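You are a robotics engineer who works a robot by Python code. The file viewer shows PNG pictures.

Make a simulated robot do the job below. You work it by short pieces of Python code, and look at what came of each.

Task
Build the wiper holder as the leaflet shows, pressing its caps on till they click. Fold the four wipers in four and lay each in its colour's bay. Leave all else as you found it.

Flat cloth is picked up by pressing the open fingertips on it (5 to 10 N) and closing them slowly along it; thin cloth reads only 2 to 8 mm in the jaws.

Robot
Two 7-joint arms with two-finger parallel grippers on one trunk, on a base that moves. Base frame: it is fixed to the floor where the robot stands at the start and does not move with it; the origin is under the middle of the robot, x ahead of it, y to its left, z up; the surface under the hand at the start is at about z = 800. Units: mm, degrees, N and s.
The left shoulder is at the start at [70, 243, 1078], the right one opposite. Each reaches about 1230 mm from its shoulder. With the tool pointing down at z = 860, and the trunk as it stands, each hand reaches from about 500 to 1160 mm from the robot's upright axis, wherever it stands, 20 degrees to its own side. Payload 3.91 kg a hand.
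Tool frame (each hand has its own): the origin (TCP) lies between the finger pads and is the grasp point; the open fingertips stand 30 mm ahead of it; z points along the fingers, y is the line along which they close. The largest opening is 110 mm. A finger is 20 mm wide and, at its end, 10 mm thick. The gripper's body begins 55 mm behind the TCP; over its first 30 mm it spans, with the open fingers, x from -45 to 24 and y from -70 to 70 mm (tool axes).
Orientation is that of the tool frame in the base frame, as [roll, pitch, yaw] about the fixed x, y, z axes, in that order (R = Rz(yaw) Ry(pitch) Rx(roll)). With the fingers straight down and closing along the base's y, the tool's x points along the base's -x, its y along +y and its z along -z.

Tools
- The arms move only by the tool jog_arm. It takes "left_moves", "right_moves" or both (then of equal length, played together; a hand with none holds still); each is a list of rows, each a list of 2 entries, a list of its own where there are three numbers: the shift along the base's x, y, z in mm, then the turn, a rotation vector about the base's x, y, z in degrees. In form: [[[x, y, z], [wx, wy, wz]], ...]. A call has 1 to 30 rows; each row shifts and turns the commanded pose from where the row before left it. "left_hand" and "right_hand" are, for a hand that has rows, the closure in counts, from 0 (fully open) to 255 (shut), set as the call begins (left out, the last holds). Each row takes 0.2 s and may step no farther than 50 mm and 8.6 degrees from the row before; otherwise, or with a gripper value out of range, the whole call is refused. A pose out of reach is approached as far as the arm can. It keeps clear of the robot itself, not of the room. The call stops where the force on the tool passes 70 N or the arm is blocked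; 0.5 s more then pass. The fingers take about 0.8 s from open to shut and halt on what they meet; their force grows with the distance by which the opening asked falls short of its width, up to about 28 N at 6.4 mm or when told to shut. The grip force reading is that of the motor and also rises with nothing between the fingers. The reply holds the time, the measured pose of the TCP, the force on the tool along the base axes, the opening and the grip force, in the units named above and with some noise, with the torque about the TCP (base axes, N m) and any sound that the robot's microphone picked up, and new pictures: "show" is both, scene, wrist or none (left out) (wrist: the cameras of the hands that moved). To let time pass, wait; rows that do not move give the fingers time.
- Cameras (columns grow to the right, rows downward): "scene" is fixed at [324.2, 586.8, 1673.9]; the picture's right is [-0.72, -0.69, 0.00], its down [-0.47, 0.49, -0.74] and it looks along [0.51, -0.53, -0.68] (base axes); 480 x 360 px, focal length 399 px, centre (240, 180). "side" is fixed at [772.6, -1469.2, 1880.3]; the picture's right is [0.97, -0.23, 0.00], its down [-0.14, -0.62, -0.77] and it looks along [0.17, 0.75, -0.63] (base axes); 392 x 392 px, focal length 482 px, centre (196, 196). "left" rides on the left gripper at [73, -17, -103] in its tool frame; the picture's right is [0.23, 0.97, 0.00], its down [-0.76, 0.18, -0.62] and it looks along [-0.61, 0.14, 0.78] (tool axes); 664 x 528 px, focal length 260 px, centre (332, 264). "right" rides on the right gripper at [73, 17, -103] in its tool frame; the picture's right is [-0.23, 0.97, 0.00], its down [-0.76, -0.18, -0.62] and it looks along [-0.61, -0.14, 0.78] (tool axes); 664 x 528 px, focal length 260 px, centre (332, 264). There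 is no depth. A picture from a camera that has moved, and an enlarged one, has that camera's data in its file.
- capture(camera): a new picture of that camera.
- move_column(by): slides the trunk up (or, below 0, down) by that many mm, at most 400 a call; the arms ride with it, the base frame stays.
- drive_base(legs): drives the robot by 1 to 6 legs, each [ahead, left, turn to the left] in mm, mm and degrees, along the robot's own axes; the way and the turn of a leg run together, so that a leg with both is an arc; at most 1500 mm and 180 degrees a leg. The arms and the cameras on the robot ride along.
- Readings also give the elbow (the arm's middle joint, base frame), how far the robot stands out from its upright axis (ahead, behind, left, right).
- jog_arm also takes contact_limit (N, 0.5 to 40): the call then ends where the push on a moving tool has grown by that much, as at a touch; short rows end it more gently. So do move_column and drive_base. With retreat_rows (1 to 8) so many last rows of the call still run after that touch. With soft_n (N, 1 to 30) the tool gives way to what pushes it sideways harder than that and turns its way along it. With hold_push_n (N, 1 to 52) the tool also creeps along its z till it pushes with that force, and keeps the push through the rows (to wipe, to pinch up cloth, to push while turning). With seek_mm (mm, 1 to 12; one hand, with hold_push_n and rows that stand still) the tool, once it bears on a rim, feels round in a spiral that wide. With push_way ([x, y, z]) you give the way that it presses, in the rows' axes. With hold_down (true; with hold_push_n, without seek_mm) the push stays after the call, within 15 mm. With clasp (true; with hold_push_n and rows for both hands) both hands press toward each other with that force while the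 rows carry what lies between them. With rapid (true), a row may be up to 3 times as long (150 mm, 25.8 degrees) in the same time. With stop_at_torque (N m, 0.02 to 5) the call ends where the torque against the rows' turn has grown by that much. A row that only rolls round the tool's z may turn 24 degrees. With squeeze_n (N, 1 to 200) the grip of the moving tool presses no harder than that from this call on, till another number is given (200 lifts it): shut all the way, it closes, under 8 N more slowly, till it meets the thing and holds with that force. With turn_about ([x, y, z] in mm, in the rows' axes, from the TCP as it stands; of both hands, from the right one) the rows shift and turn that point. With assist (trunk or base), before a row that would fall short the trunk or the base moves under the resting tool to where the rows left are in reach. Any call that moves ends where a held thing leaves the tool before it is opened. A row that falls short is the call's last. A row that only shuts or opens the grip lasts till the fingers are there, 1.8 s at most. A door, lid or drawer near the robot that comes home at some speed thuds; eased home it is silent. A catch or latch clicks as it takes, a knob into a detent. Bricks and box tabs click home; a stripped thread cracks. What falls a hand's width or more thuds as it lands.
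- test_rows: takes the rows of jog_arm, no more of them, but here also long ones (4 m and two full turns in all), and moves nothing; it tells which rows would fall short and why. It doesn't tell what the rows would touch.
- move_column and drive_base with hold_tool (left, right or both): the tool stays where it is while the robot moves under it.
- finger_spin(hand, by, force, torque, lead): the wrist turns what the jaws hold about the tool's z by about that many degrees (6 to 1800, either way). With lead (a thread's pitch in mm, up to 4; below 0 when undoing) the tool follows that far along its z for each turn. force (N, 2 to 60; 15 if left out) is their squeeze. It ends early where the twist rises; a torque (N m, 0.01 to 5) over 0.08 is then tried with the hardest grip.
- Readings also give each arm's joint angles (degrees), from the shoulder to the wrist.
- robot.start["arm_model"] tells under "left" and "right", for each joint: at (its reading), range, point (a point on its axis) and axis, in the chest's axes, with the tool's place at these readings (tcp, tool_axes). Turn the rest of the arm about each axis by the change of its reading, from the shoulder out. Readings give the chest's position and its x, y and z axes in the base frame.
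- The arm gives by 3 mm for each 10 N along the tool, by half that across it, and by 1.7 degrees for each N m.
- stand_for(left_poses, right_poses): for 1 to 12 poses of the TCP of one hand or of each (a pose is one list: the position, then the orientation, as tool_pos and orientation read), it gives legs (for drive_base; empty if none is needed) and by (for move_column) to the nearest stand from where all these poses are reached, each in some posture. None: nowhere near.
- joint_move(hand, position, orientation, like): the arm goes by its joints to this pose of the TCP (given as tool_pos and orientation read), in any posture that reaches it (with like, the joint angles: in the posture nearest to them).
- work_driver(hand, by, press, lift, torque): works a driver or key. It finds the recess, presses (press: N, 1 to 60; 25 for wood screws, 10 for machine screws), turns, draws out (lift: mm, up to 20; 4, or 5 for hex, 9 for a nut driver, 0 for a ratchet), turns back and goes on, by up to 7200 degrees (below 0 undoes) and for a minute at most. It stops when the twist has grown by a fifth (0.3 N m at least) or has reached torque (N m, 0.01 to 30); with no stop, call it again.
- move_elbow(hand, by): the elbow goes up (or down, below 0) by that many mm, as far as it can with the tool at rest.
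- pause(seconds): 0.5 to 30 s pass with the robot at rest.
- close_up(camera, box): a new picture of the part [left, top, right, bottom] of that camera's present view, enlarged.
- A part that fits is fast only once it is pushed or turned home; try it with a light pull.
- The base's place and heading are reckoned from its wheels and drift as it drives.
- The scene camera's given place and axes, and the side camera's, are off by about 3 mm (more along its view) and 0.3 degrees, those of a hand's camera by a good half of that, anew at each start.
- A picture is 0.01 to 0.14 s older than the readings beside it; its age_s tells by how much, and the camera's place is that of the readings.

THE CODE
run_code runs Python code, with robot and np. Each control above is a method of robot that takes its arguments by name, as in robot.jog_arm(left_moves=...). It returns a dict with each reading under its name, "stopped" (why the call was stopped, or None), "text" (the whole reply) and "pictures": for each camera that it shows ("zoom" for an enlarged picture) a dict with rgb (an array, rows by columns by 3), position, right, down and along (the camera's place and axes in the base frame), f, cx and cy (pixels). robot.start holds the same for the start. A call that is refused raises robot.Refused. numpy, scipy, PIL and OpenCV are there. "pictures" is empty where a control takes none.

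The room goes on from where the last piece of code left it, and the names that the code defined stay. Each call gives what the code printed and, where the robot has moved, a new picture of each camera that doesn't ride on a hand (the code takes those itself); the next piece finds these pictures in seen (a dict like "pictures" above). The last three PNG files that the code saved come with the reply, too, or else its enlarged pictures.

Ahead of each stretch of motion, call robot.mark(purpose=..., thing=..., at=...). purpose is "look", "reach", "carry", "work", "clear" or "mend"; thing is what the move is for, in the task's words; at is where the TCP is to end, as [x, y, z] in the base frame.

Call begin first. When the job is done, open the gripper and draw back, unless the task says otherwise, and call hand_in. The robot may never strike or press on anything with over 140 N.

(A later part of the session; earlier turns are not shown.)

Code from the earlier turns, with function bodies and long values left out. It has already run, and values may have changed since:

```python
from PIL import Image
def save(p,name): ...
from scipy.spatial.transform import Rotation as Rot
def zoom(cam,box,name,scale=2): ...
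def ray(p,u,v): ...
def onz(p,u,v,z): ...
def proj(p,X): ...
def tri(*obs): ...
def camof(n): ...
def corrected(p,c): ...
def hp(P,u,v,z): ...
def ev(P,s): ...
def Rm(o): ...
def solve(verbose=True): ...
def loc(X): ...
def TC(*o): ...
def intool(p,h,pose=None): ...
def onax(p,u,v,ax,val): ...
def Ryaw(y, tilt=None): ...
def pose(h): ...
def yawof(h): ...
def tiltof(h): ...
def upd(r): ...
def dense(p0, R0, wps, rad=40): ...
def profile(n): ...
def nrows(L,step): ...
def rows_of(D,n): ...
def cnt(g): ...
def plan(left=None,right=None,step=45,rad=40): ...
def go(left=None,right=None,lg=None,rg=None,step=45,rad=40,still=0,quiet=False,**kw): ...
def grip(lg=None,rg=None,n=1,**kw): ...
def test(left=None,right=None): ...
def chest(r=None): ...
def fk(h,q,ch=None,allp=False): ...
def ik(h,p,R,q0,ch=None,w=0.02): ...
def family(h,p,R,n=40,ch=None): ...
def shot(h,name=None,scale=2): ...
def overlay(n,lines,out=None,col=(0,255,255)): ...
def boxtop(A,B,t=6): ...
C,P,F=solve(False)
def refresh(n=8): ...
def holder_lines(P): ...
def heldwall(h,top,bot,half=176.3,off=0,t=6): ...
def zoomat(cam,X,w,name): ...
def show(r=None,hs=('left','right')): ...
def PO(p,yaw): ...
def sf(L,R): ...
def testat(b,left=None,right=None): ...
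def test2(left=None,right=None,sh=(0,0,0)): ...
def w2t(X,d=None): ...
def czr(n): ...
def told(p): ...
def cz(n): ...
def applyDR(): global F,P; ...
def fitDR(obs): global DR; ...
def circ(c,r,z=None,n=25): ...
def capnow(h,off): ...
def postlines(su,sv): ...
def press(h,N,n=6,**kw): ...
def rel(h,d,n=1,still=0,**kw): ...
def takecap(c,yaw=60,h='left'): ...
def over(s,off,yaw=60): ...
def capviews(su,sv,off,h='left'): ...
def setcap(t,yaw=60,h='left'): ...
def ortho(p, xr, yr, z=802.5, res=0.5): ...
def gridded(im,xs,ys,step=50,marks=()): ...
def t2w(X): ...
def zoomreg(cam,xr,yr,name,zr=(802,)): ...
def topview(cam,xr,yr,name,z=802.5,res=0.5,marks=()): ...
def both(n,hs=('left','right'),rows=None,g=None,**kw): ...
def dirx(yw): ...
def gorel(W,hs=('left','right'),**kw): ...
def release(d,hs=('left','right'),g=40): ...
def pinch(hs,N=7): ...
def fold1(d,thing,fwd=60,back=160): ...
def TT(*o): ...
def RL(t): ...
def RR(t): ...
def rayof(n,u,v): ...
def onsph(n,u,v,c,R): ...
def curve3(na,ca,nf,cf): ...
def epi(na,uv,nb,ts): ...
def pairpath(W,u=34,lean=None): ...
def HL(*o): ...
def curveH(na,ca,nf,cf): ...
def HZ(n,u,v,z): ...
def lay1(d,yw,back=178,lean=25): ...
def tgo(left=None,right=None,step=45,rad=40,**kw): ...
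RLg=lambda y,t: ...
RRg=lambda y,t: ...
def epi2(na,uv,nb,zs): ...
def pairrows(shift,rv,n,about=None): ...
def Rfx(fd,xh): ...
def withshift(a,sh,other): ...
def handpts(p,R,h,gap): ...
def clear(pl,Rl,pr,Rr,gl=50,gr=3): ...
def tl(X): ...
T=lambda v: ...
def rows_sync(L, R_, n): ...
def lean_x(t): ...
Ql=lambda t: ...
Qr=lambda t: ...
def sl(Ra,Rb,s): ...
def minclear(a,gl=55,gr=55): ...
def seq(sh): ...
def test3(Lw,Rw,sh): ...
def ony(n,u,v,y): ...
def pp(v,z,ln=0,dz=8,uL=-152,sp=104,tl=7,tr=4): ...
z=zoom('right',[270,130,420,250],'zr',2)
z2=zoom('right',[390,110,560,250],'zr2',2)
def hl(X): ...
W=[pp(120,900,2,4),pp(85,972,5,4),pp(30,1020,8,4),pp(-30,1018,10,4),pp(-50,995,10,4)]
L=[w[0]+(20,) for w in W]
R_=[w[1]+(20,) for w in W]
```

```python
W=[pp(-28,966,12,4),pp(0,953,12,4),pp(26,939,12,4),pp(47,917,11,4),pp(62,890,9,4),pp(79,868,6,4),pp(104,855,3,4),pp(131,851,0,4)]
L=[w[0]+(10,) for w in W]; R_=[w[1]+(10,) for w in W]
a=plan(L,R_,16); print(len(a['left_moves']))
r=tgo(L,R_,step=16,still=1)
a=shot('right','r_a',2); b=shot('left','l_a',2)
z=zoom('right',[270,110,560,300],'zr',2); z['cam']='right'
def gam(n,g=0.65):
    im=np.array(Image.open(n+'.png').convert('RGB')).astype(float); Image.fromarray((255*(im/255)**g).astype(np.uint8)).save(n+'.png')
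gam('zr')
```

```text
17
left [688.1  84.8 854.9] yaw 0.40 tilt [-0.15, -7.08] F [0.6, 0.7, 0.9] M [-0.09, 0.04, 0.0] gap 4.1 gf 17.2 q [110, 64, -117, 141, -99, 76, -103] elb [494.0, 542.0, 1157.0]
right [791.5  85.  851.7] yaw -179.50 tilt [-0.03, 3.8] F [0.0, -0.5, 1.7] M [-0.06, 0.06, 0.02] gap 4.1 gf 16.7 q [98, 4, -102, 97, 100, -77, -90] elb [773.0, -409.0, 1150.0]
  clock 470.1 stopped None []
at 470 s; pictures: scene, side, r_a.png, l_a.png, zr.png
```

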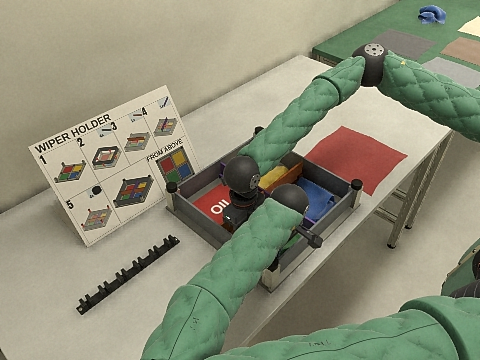

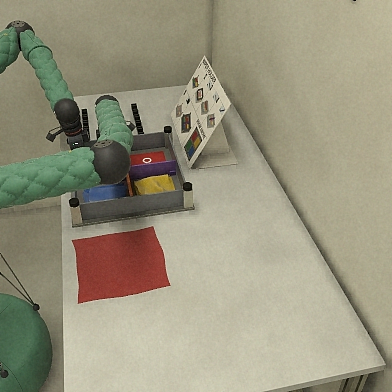

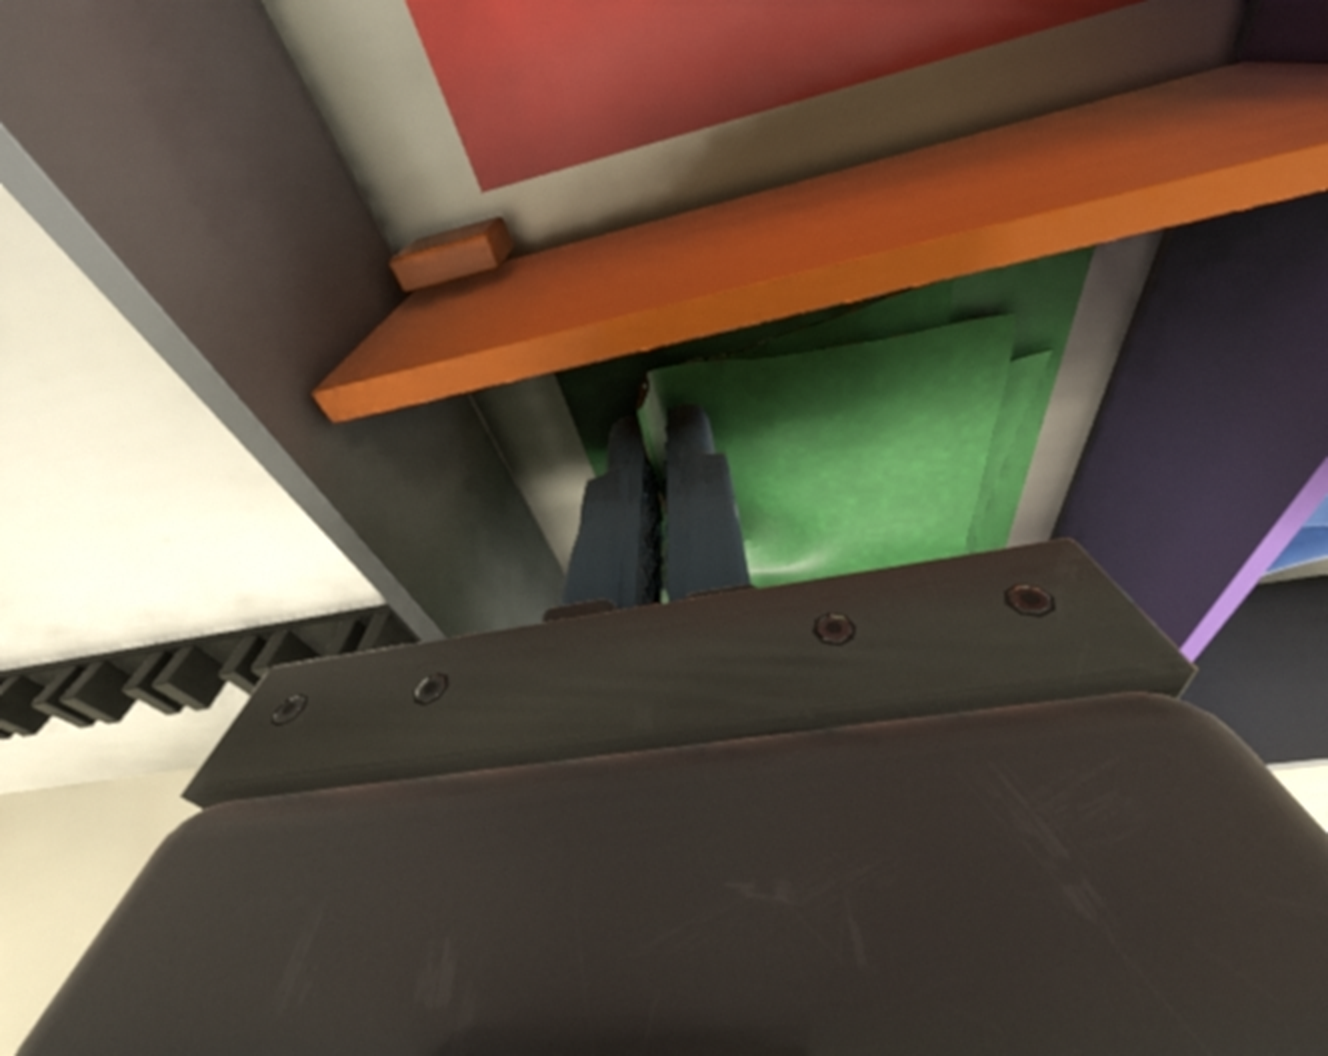

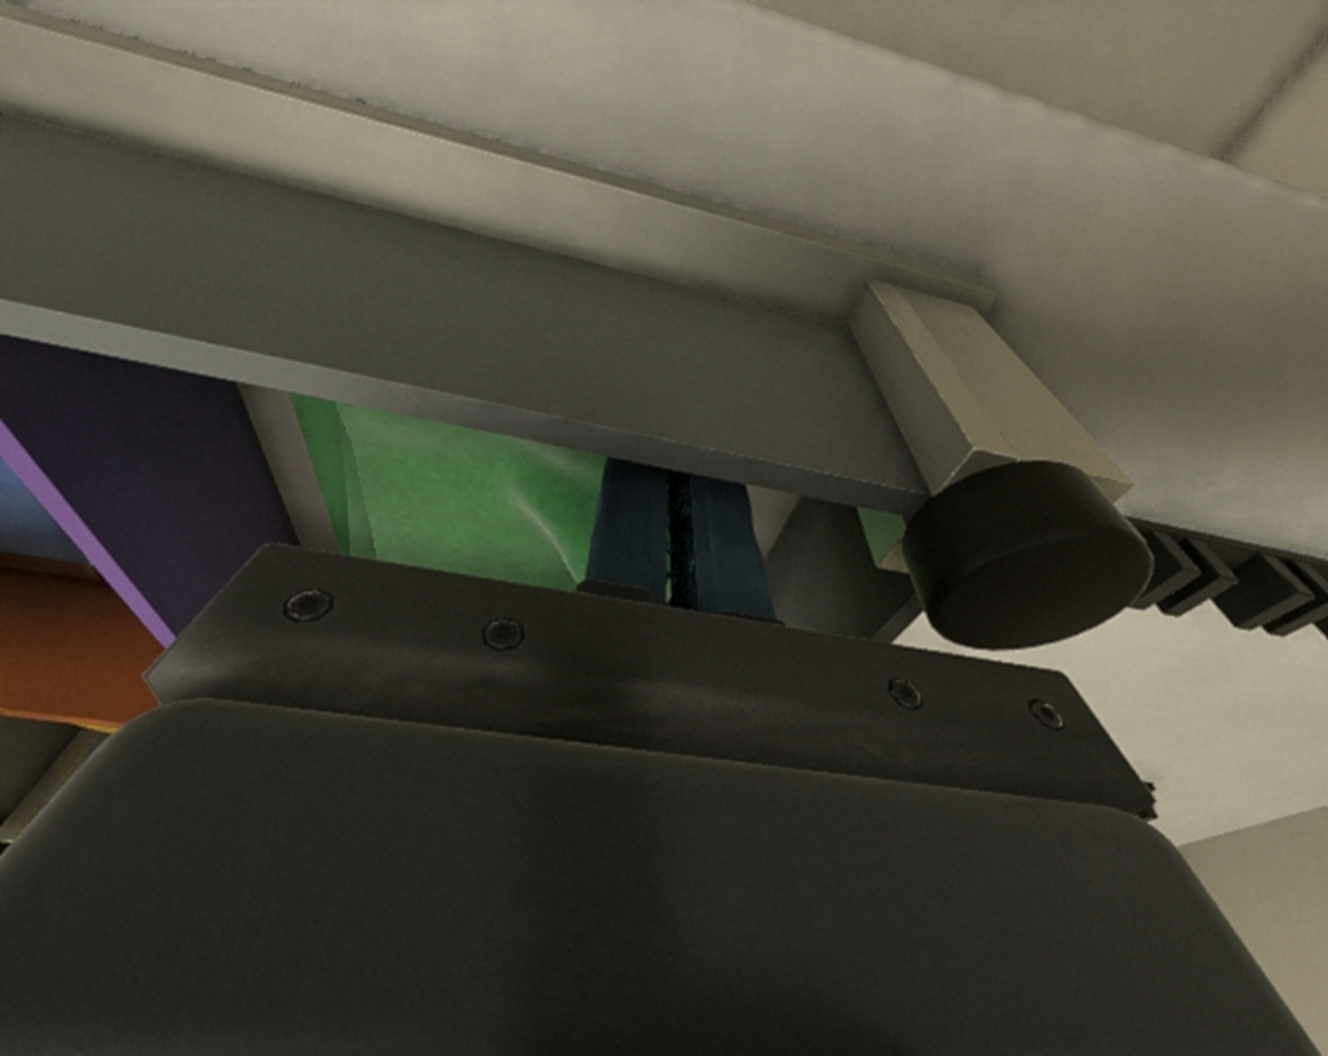

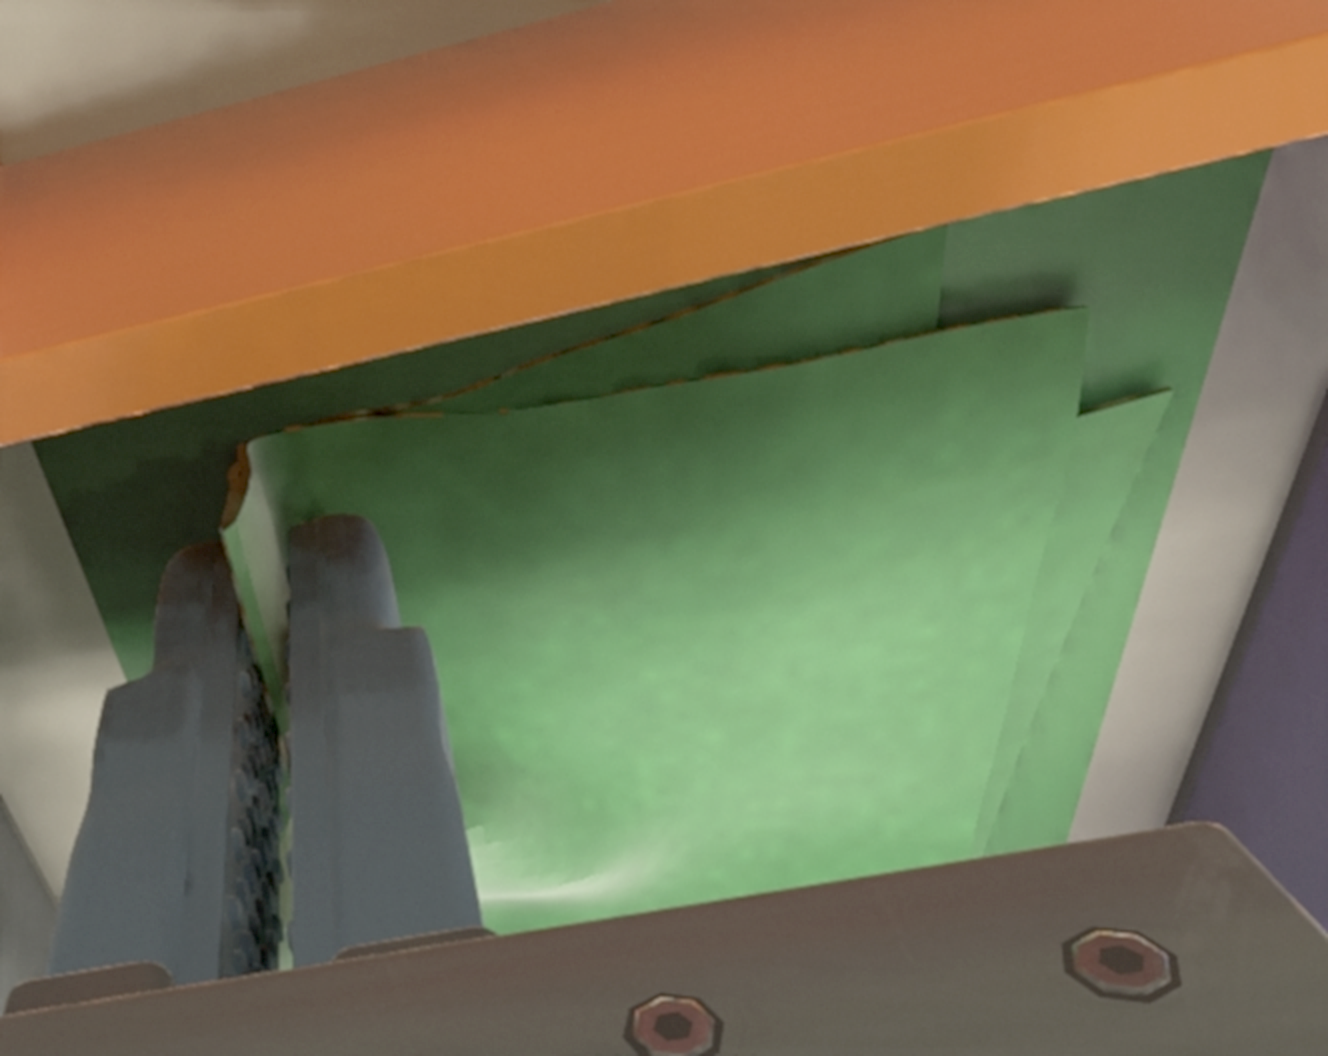

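```python
print('bottom',hl(onz(cz('zr'),947,226,812)),'top',hl(onz(cz('zr'),1087,308,817)),'inner',hl(onz(cz('zr'),1172,389,814)))
robot.mark(purpose='clear',thing='green wiper',at=pp(110,965)[1][0].round().tolist())
r=both(0,rows=[[[0,5,1],[0,0,0]],[[0,6,3],[0,0,0]]],g=34)
W=[pp(144,872,0,4),pp(142,915,0,4),pp(105,968,0,4)]
L=[w[0]+(10,) for w in W]; R_=[w[1]+(10,) for w in W]
r=tgo(L,R_,step=22)
a=shot('right','r_a',2); b=shot('left','l_a',2)
```

```text
bottom [-27.  49. 812.] top [-38.  35. 817.] inner [-52.  21. 814.]
left [688.5  95.3 858.9] yaw 0.40 tilt [-0.25, -6.98] F [0.3, 0.5, 0.4] M [-0.06, 0.04, -0.02] gap 34.0 gf 0.2 q [110, 65, -117, 141, -98, 76, -105] elb [481.0, 550.0, 1155.0]
right [792.   96.3 854.8] yaw -179.50 tilt [-0.03, 3.9] F [0.4, 0.4, 0.2] M [-0.05, 0.05, 0.01] gap 34.2 gf 0.1 q [98, 2, -102, 96, 100, -78, -90] elb [773.0, -398.0, 1150.0]
  clock 471.1 stopped None []
left [687.8  58.7 971.9] yaw 0.30 tilt [0.44, -6.98] F [0.3, 0.5, 0.7] M [-0.03, 0.04, -0.01] gap 34.0 gf 0.2 q [119, 61, -109, 140, -84, 82, -103] elb [499.0, 527.0, 1214.0]
right [792.2  59.  968.2] yaw -179.50 tilt [-0.03, 3.9] F [0.6, 0.4, 0.2] M [-0.05, 0.07, 0.0] gap 34.2 gf 0.1 q [104, 7, -96, 99, 107, -83, -91] elb [761.0, -442.0, 1212.0]
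  clock 473.1 stopped None []
at 473 s; pictures: scene, side, r_a.png, l_a.png
```

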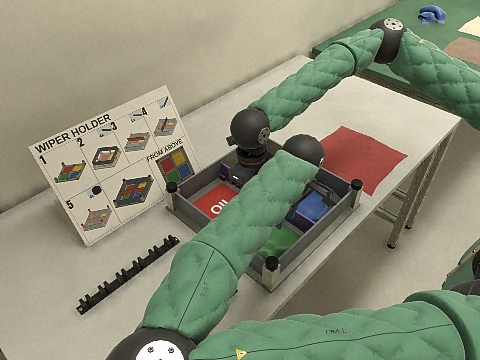

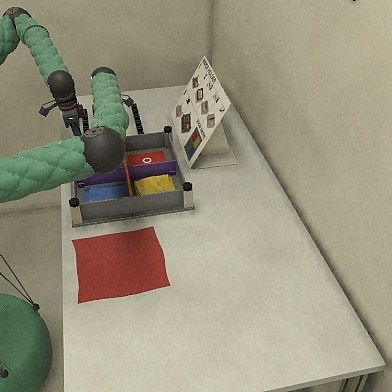

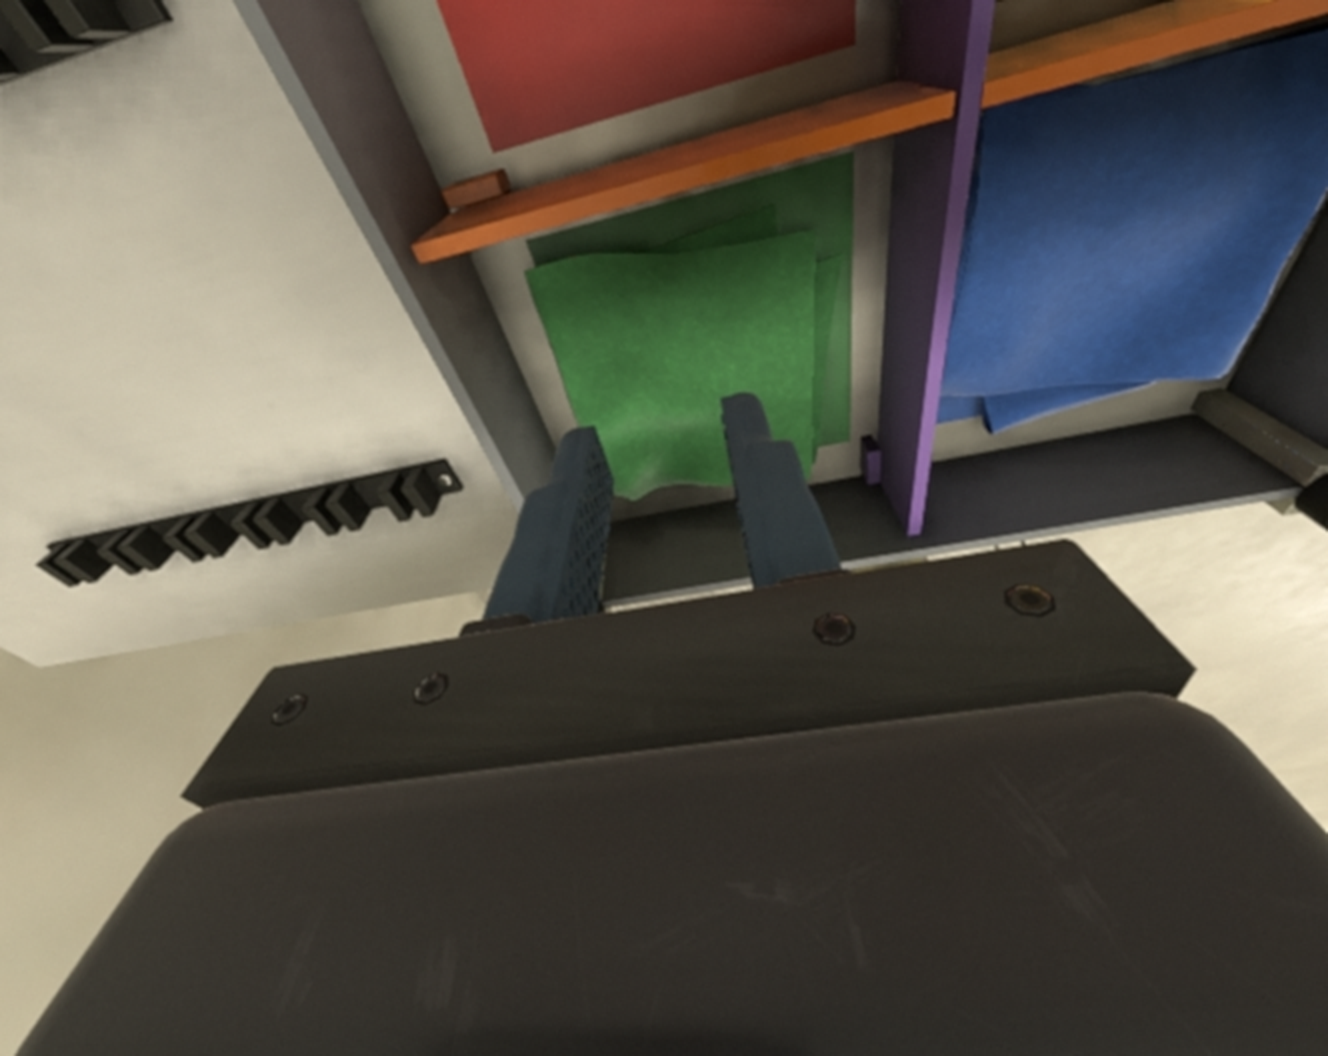

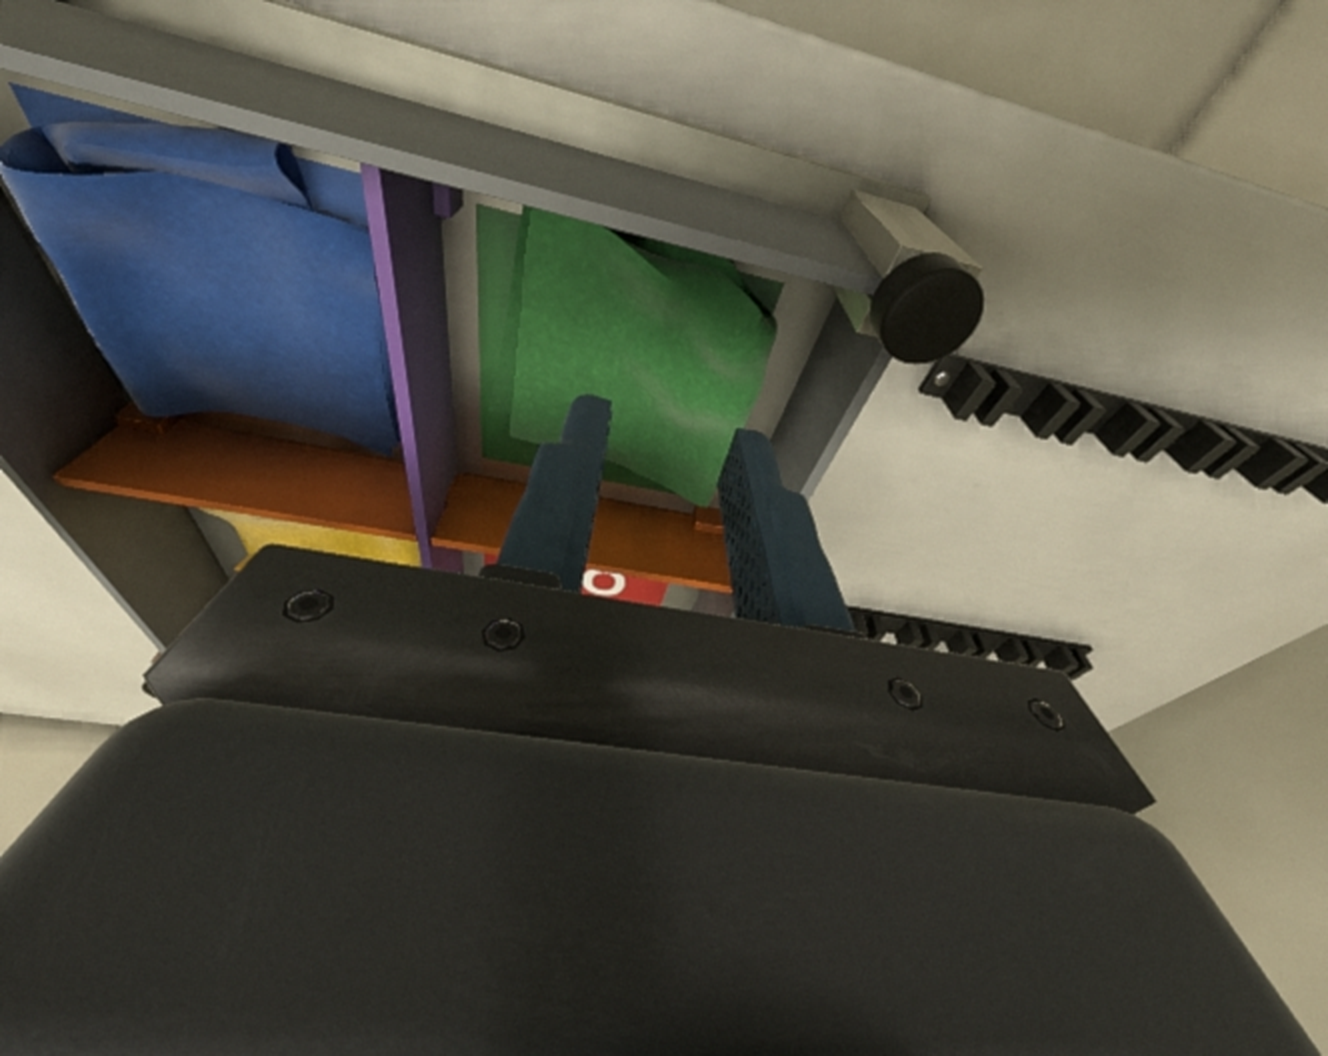

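```python
z=zoom('right',[245,70,460,270],'zr',2); z['cam']='right'; gam('zr')
z=zoom('left',[215,80,420,270],'zl',2); z['cam']='left'; gam('zl')
z=zoom('scene',[240,190,330,270],'zs',2); z['cam']='scene'; gam('zs',0.8)
```

```text
at 473 s; pictures: zr.png, zl.png, zs.png
```

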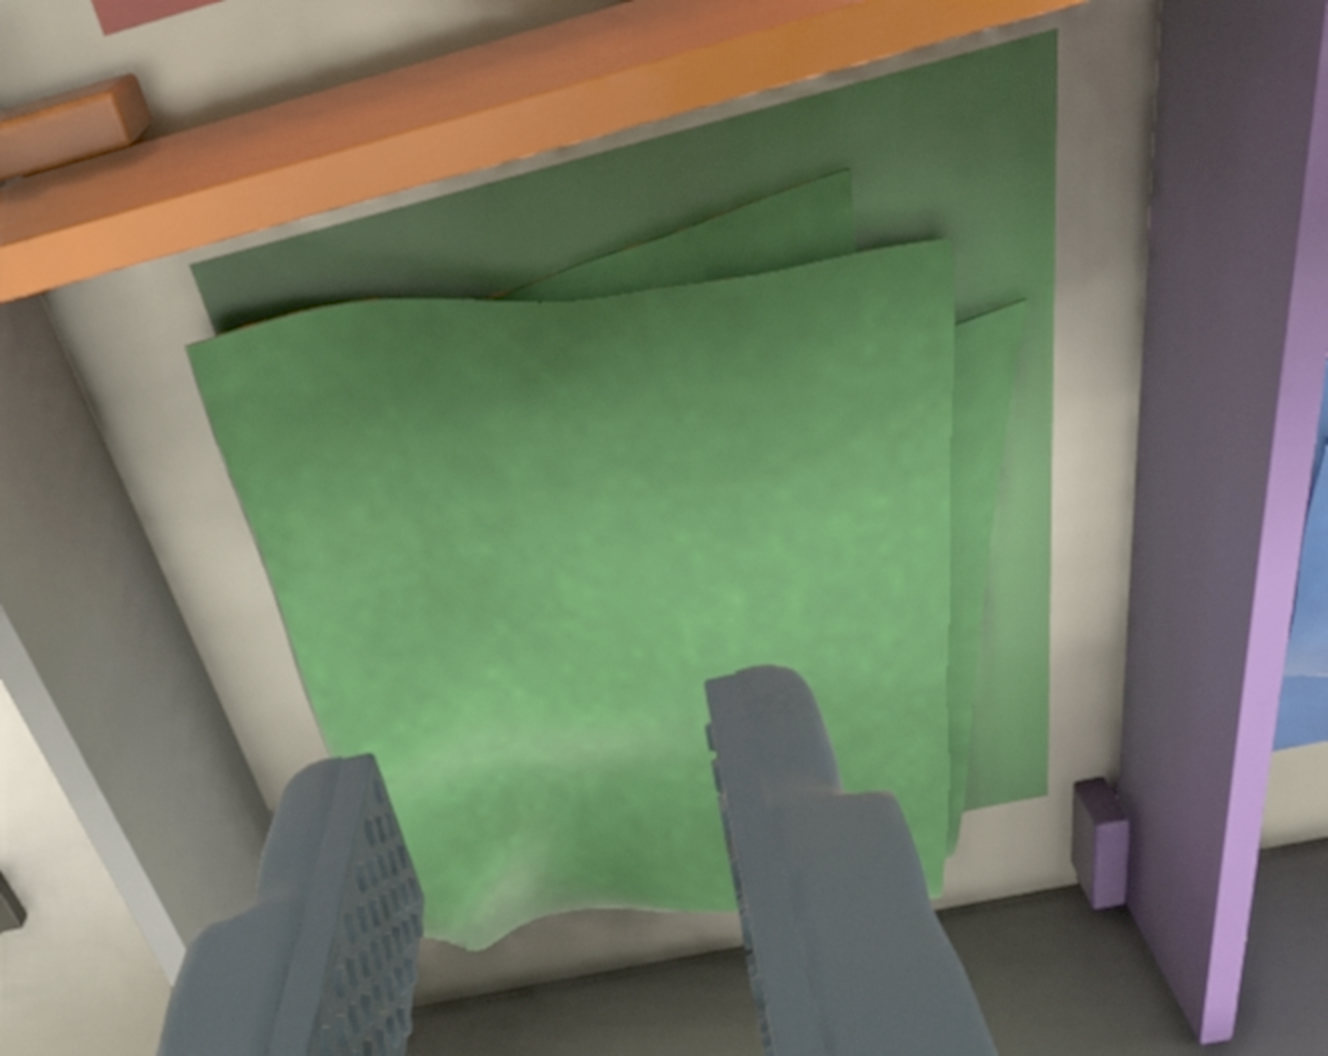

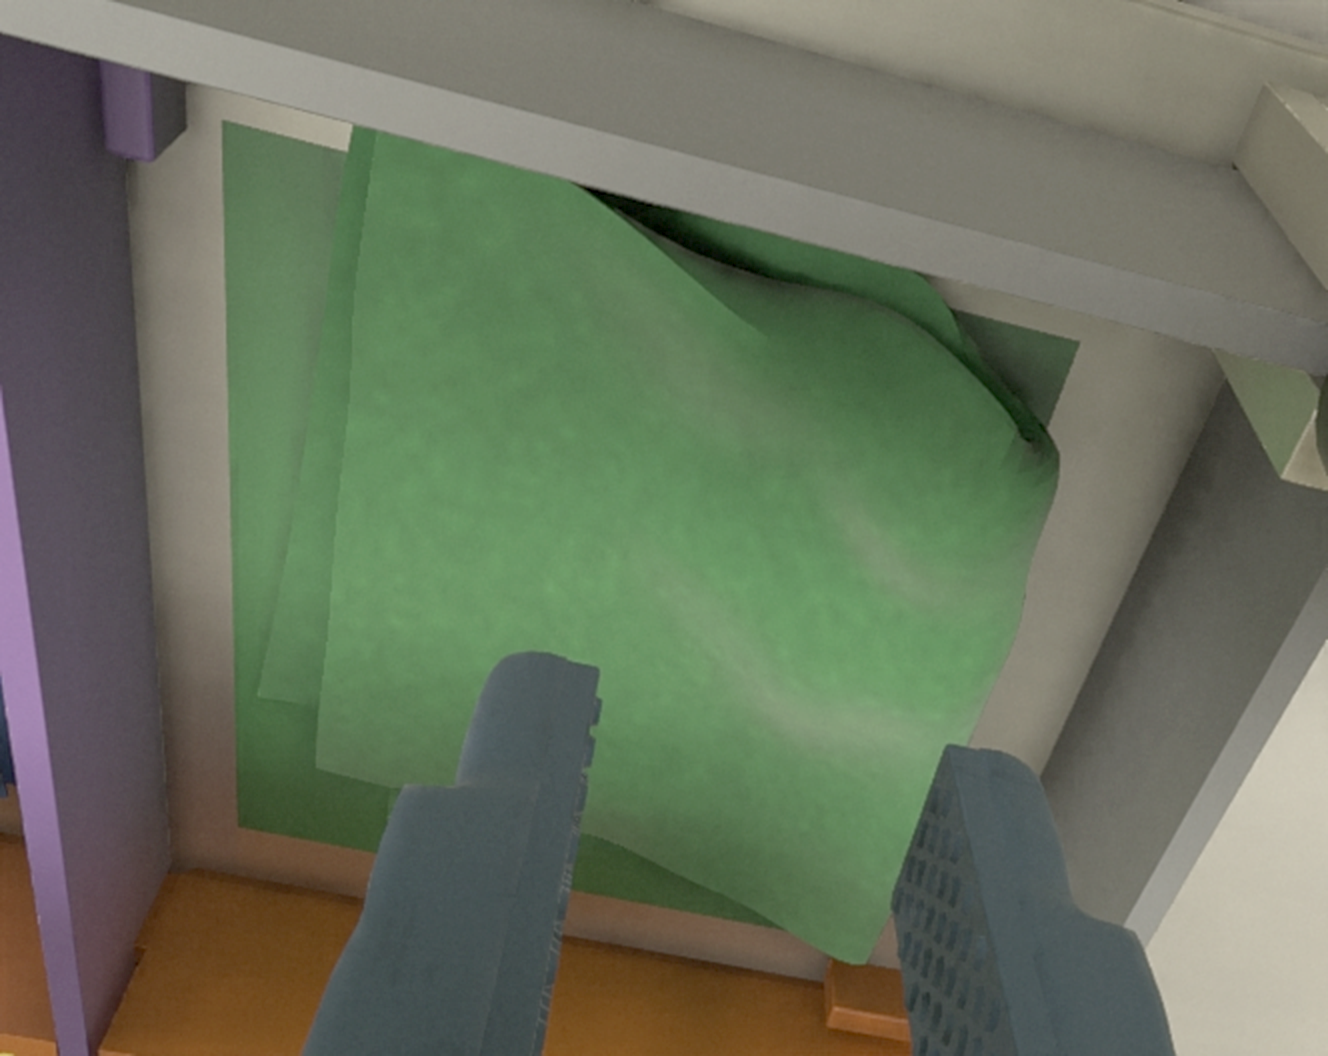

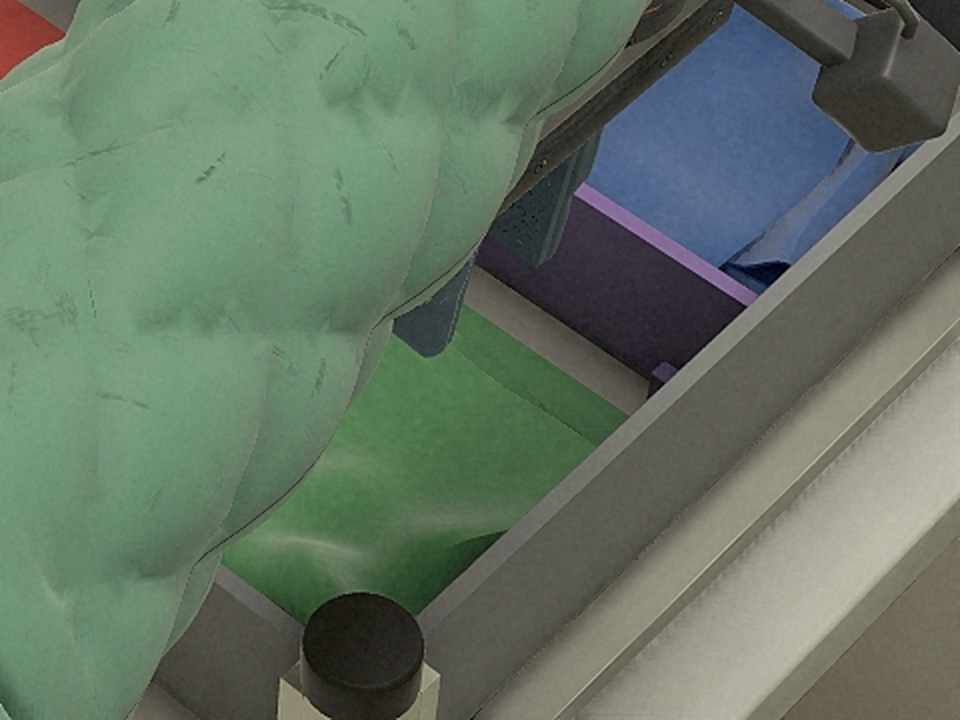

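```python
pl,Rl_=pose('left'); pr,Rr_=pose('right')
Rf=Ryaw(92.1)
L=[(np.array([690,-45,985.]),sl(Rl_,Rf,0.2)),(np.array([715,-160,985.]),sl(Rl_,Rf,0.5)),(np.array([750,-280,965.]),sl(Rl_,Rf,0.85)),(np.array([770,-349.6,895.]),Rf)]
R_=[(np.array([815,-90,985.]),sl(Rr_,Rf,0.2)),(np.array([820,-275,980.]),sl(Rr_,Rf,0.5)),(np.array([795,-445,955.]),sl(Rr_,Rf,0.85)),(np.array([776.6,-529.4,895.]),Rf)]
a=rows_sync(L,R_,21); t=robot.test_rows(**a)['text']; print(t,minclear(a,40,40),max(np.linalg.norm(r[1]) for r in a['left_moves']+a['right_moves']),max(np.linalg.norm(r[0]) for r in a['left_moves']+a['right_moves']))
def lowest(a,h,g=40):
    p,R=pose(h); o=[]
    for x in a[h+'_moves']:
        p=p+x[0]; R=Rot.from_rotvec(np.radians(x[1]))*R
        pts=handpts(p,R,h,g); loc=np.array([hl(q) for q in pts]); m=(abs(loc[:,0])<215)&(abs(loc[:,1])<215)
        o.append(int(loc[m,2].min()) if m.any() else None)
    return o
print(lowest(a,'left'),lowest(a,'right'))
if 'every row is in reach' in t and min(minclear(a,40,40))>20:
    robot.mark(purpose='reach',thing='red wiper',at=[770,-350,832])
    r=upd(robot.jog_arm(**a,left_hand=cnt(40),right_hand=cnt(40))); show(r)
    a=shot('right','r_a',2); b=shot('left','l_a',2)
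```

```text
every row is in reach [24, 23, 21, 19, 20, 18, 18, 22, 28, 38, 42, 41, 27, 20, 20, 21, 24, 26, 29, 33, 34] 7.620077845138355 46.02356884302598
[942, 945, 947, 949, 952, 954, 955, 955, 955, 954, 953, 951, 947, 941, 1018, 1007, None, None, None, None, None] [940, 943, 946, 949, 952, 954, 955, 955, 953, 951, 1032, None, None, None, None, None, None, None, None, None, None]
at 473 s; pictures: scene, side
```

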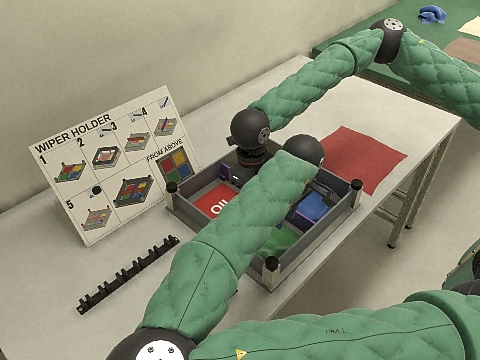

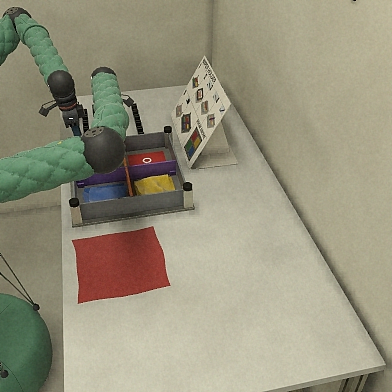

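```python
L=[(np.array([688,-35,985.]),sl(Rl_,Rf,0.18)),(np.array([710,-145,985.]),sl(Rl_,Rf,0.5)),(np.array([747,-270,965.]),sl(Rl_,Rf,0.85)),(np.array([770,-349.6,895.]),Rf)]
R_=[(np.array([828,-92,985.]),sl(Rr_,Rf,0.18)),(np.array([832,-285,980.]),sl(Rr_,Rf,0.5)),(np.array([800,-455,955.]),sl(Rr_,Rf,0.85)),(np.array([776.6,-529.4,895.]),Rf)]
a=rows_sync(L,R_,21); t=robot.test_rows(**a)['text']; mc=minclear(a,40,40); print(t,mc,max(np.linalg.norm(r[1]) for r in a['left_moves']+a['right_moves']),max(np.linalg.norm(r[0]) for r in a['left_moves']+a['right_moves']))
if 'every row is in reach' in t and min(mc)>20:
    robot.mark(purpose='reach',thing='red wiper',at=[770,-350,832])
    r=upd(robot.jog_arm(**a,left_hand=cnt(40),right_hand=cnt(40))); show(r)
    a=shot('right','r_a',2); b=shot('left','l_a',2)
```

```text
every row is in reach [26, 29, 29, 32, 34, 38, 39, 45, 54, 66, 72, 70, 54, 44, 39, 37, 37, 35, 34, 35, 34] 7.620077845138355 47.55220984765801
left [ 769.8 -350.4  895.4] yaw 91.60 tilt [0.21, -0.29] F [0.3, 0.7, 0.5] M [-0.08, 0.03, 0.0] gap 40.0 gf 0.0 q [112, 9, -111, 108, -74, 68, 4] elb [740.0, 120.0, 1273.0]
right [ 776.2 -530.2  894.8] yaw 91.90 tilt [0.01, -0.3] F [0.5, 0.4, 0.1] M [-0.05, 0.07, 0.01] gap 40.0 gf 0.0 q [110, 70, -112, 126, 93, -84, -37] elb [447.0, -908.0, 1144.0]
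  clock 478.5 stopped None []
at 478 s; pictures: scene, side, r_a.png, l_a.png
```

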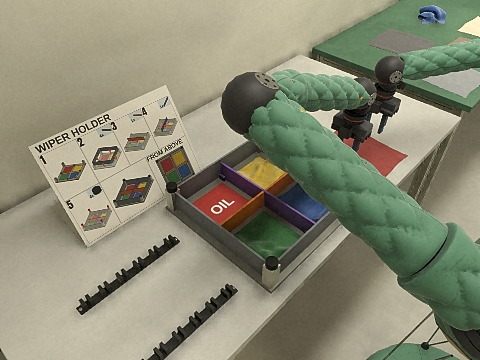

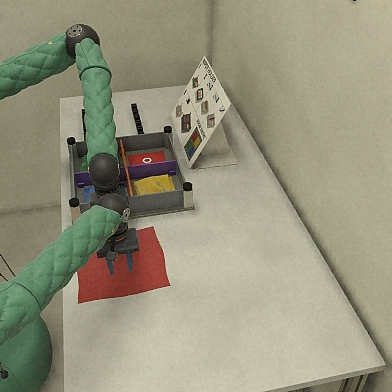

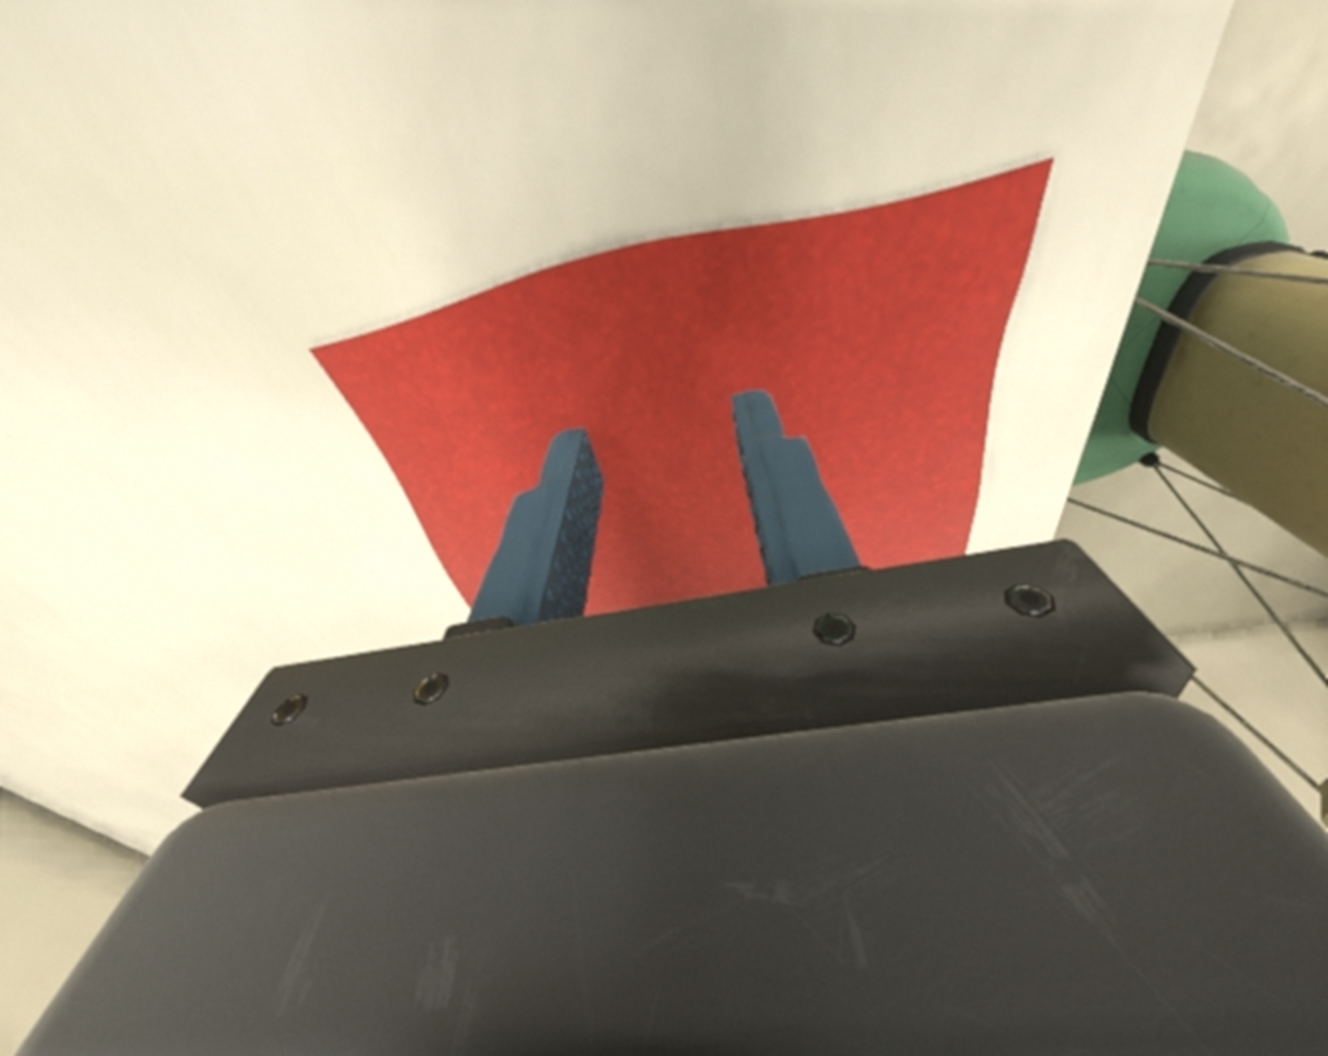

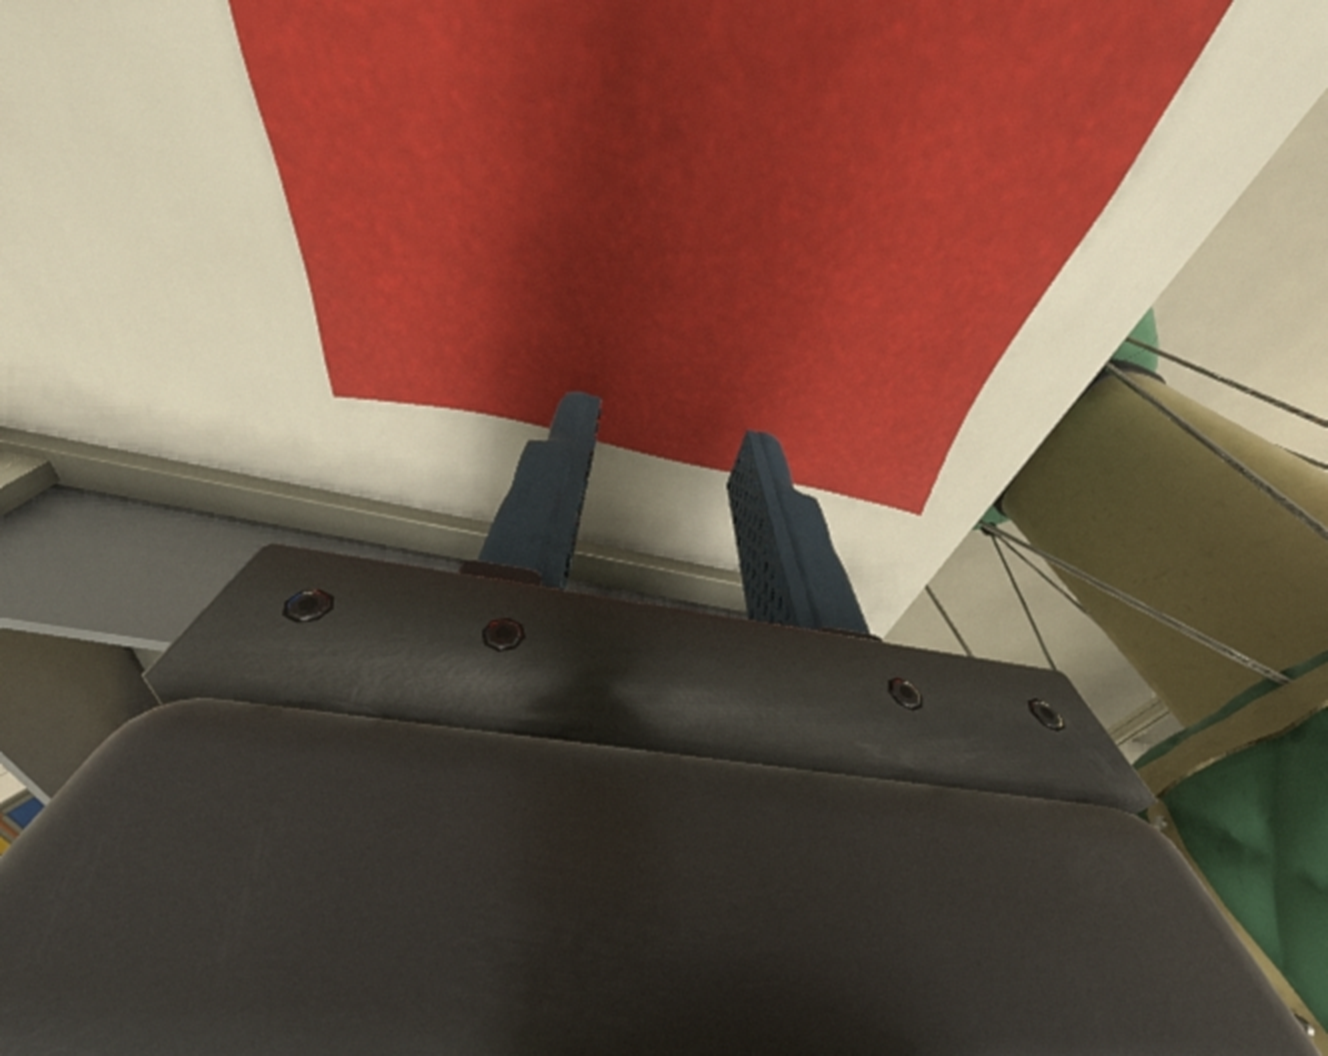

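```python
A=onz(cz('l_a'),333,396,802); D=onz(cz('l_a'),922,515,802); B=onz(cz('r_a'),309,349,802); Cc=onz(cz('r_a'),1054,158,802)
print(A.round(1),D.round(1),B.round(1),Cc.round(1),((A+D)/2).round(1),((B+Cc)/2).round(1))
for u,v in[(315,310),(285,190),(235,20),(990,375),(1090,230),(1220,20)]: print('L',onz(cz('l_a'),u,v,802).round(1))
for u,v in[(385,455),(450,580),(1005,340),(980,490),(680,237),(600,254)]: print('R',onz(cz('r_a'),u,v,802).round(1))
print(onz(cz('l_a'),660,458,802))
```

```text
[ 896.  -301.2  802. ] [ 634.1 -309.4  802. ] [ 906.6 -561.5  802. ] [ 645.3 -569.4  802. ] [ 765.1 -305.3  802. ] [ 775.9 -565.5  802. ]
L [ 898.  -335.1  802. ]
L [ 901.8 -372.1  802. ]
L [ 907.7 -410.9  802. ]
L [ 646.7 -377.   802. ]
L [ 646.3 -428.5  802. ]
L [ 649.9 -479.   802. ]
R [ 902.6 -513.5  802. ]
R [ 908.8 -437.6  802. ]
R [ 648.7 -513.5  802. ]
R [ 646.1 -443.7  802. ]
R [ 761.8 -570.9  802. ]
R [ 789.4 -571.2  802. ]
[ 761.4 -307.4  802. ]
at 478 s; pictures: none, as the robot has not moved
```

```python
Rf=Ryaw(91.8); d=dirx(91.8)
r=tgo([(np.array([770.6,-347.5,839.]),Rf)],[(np.array([775.9,-531,839.]),Rf)],step=22)
robot.mark(purpose='work',thing='red wiper',at=[770,-347,832])
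ok=pinch(('left','right')); print(ok)
if ok:
    r=gorel([(d*5,925,45),(d*155,968)],step=25,still=2)
a=shot('right','r_a',2); b=shot('left','l_a',2)
```

```text
left [ 770.4 -347.2  839. ] yaw 92.20 tilt [-0.0, 0.1] F [0.4, 0.5, 0.9] M [-0.05, 0.05, 0.0] gap 40.0 gf 0.0 q [109, 8, -114, 108, -78, 64, 6] elb [750.0, 113.0, 1243.0]
right [ 776.2 -530.6  838.4] yaw 91.90 tilt [0.29, 0.21] F [0.5, 0.4, 0.5] M [-0.05, 0.07, 0.01] gap 40.0 gf 0.1 q [107, 69, -115, 125, 89, -79, -37] elb [454.0, -906.0, 1130.0]
  clock 479.5 stopped None []
left [ 770.3 -347.3  831.2] yaw 92.20 tilt [-0.0, 0.0] F [-0.8, 1.2, 6.4] M [-0.05, 0.04, 0.0] gap 40.0 gf 0.0 q [108, 8, -115, 108, -78, 64, 6] elb [752.0, 110.0, 1238.0]
right [ 776.1 -530.8  831.2] yaw 91.90 tilt [0.2, 0.11] F [0.0, -0.6, 7.6] M [-0.14, 0.07, 0.01] gap 40.0 gf 0.0 q [106, 69, -115, 125, 89, -78, -37] elb [456.0, -906.0, 1127.0]
  clock 480.6 stopped None ['left_mean force: [0.48, 0.82, 3.31]', 'right_mean force: [0.5, -0.06, 4.84]']
left [ 770.9 -347.3  831.2] yaw 92.10 tilt [-0.11, 0.3] F [1.0, -0.9, 6.5] M [-0.07, -0.02, -0.02] gap 2.4 gf 17.0 q [108, 8, -114, 108, -78, 64, 5] elb [752.0, 111.0, 1237.0]
right [ 776.2 -530.9  831.2] yaw 91.90 tilt [0.2, 0.11] F [2.0, 0.8, 7.8] M [-0.1, 0.05, 0.02] gap 2.4 gf 17.0 q [106, 69, -115, 125, 89, -79, -37] elb [456.0, -906.0, 1127.0]
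  clock 483.0 stopped None ['left_mean force: [0.66, -0.22, 6.97]', 'right_mean force: [0.08, 0.73, 7.31]']
True
left [ 925.6 -342.9  965.6] yaw 92.10 tilt [-0.01, 0.4] F [0.4, 0.1, 0.6] M [-0.07, 0.06, -0.01] gap 2.2 gf 17.3 q [111, 9, -108, 88, -68, 76, -14] elb [742.0, 120.0, 1265.0]
right [ 930.8 -526.6  965.8] yaw 91.90 tilt [0.29, 0.31] F [0.3, 0.8, 0.0] M [-0.05, 0.04, 0.01] gap 2.4 gf 17.1 q [111, 57, -108, 104, 101, -87, -47] elb [540.0, -849.0, 1187.0]
  clock 485.9 stopped None ['left_mean force: [0.42, -0.07, 0.54]', 'right_mean force: [0.48, 0.74, 0.19]']
at 487 s; pictures: scene, side, r_a.png, l_a.png
```

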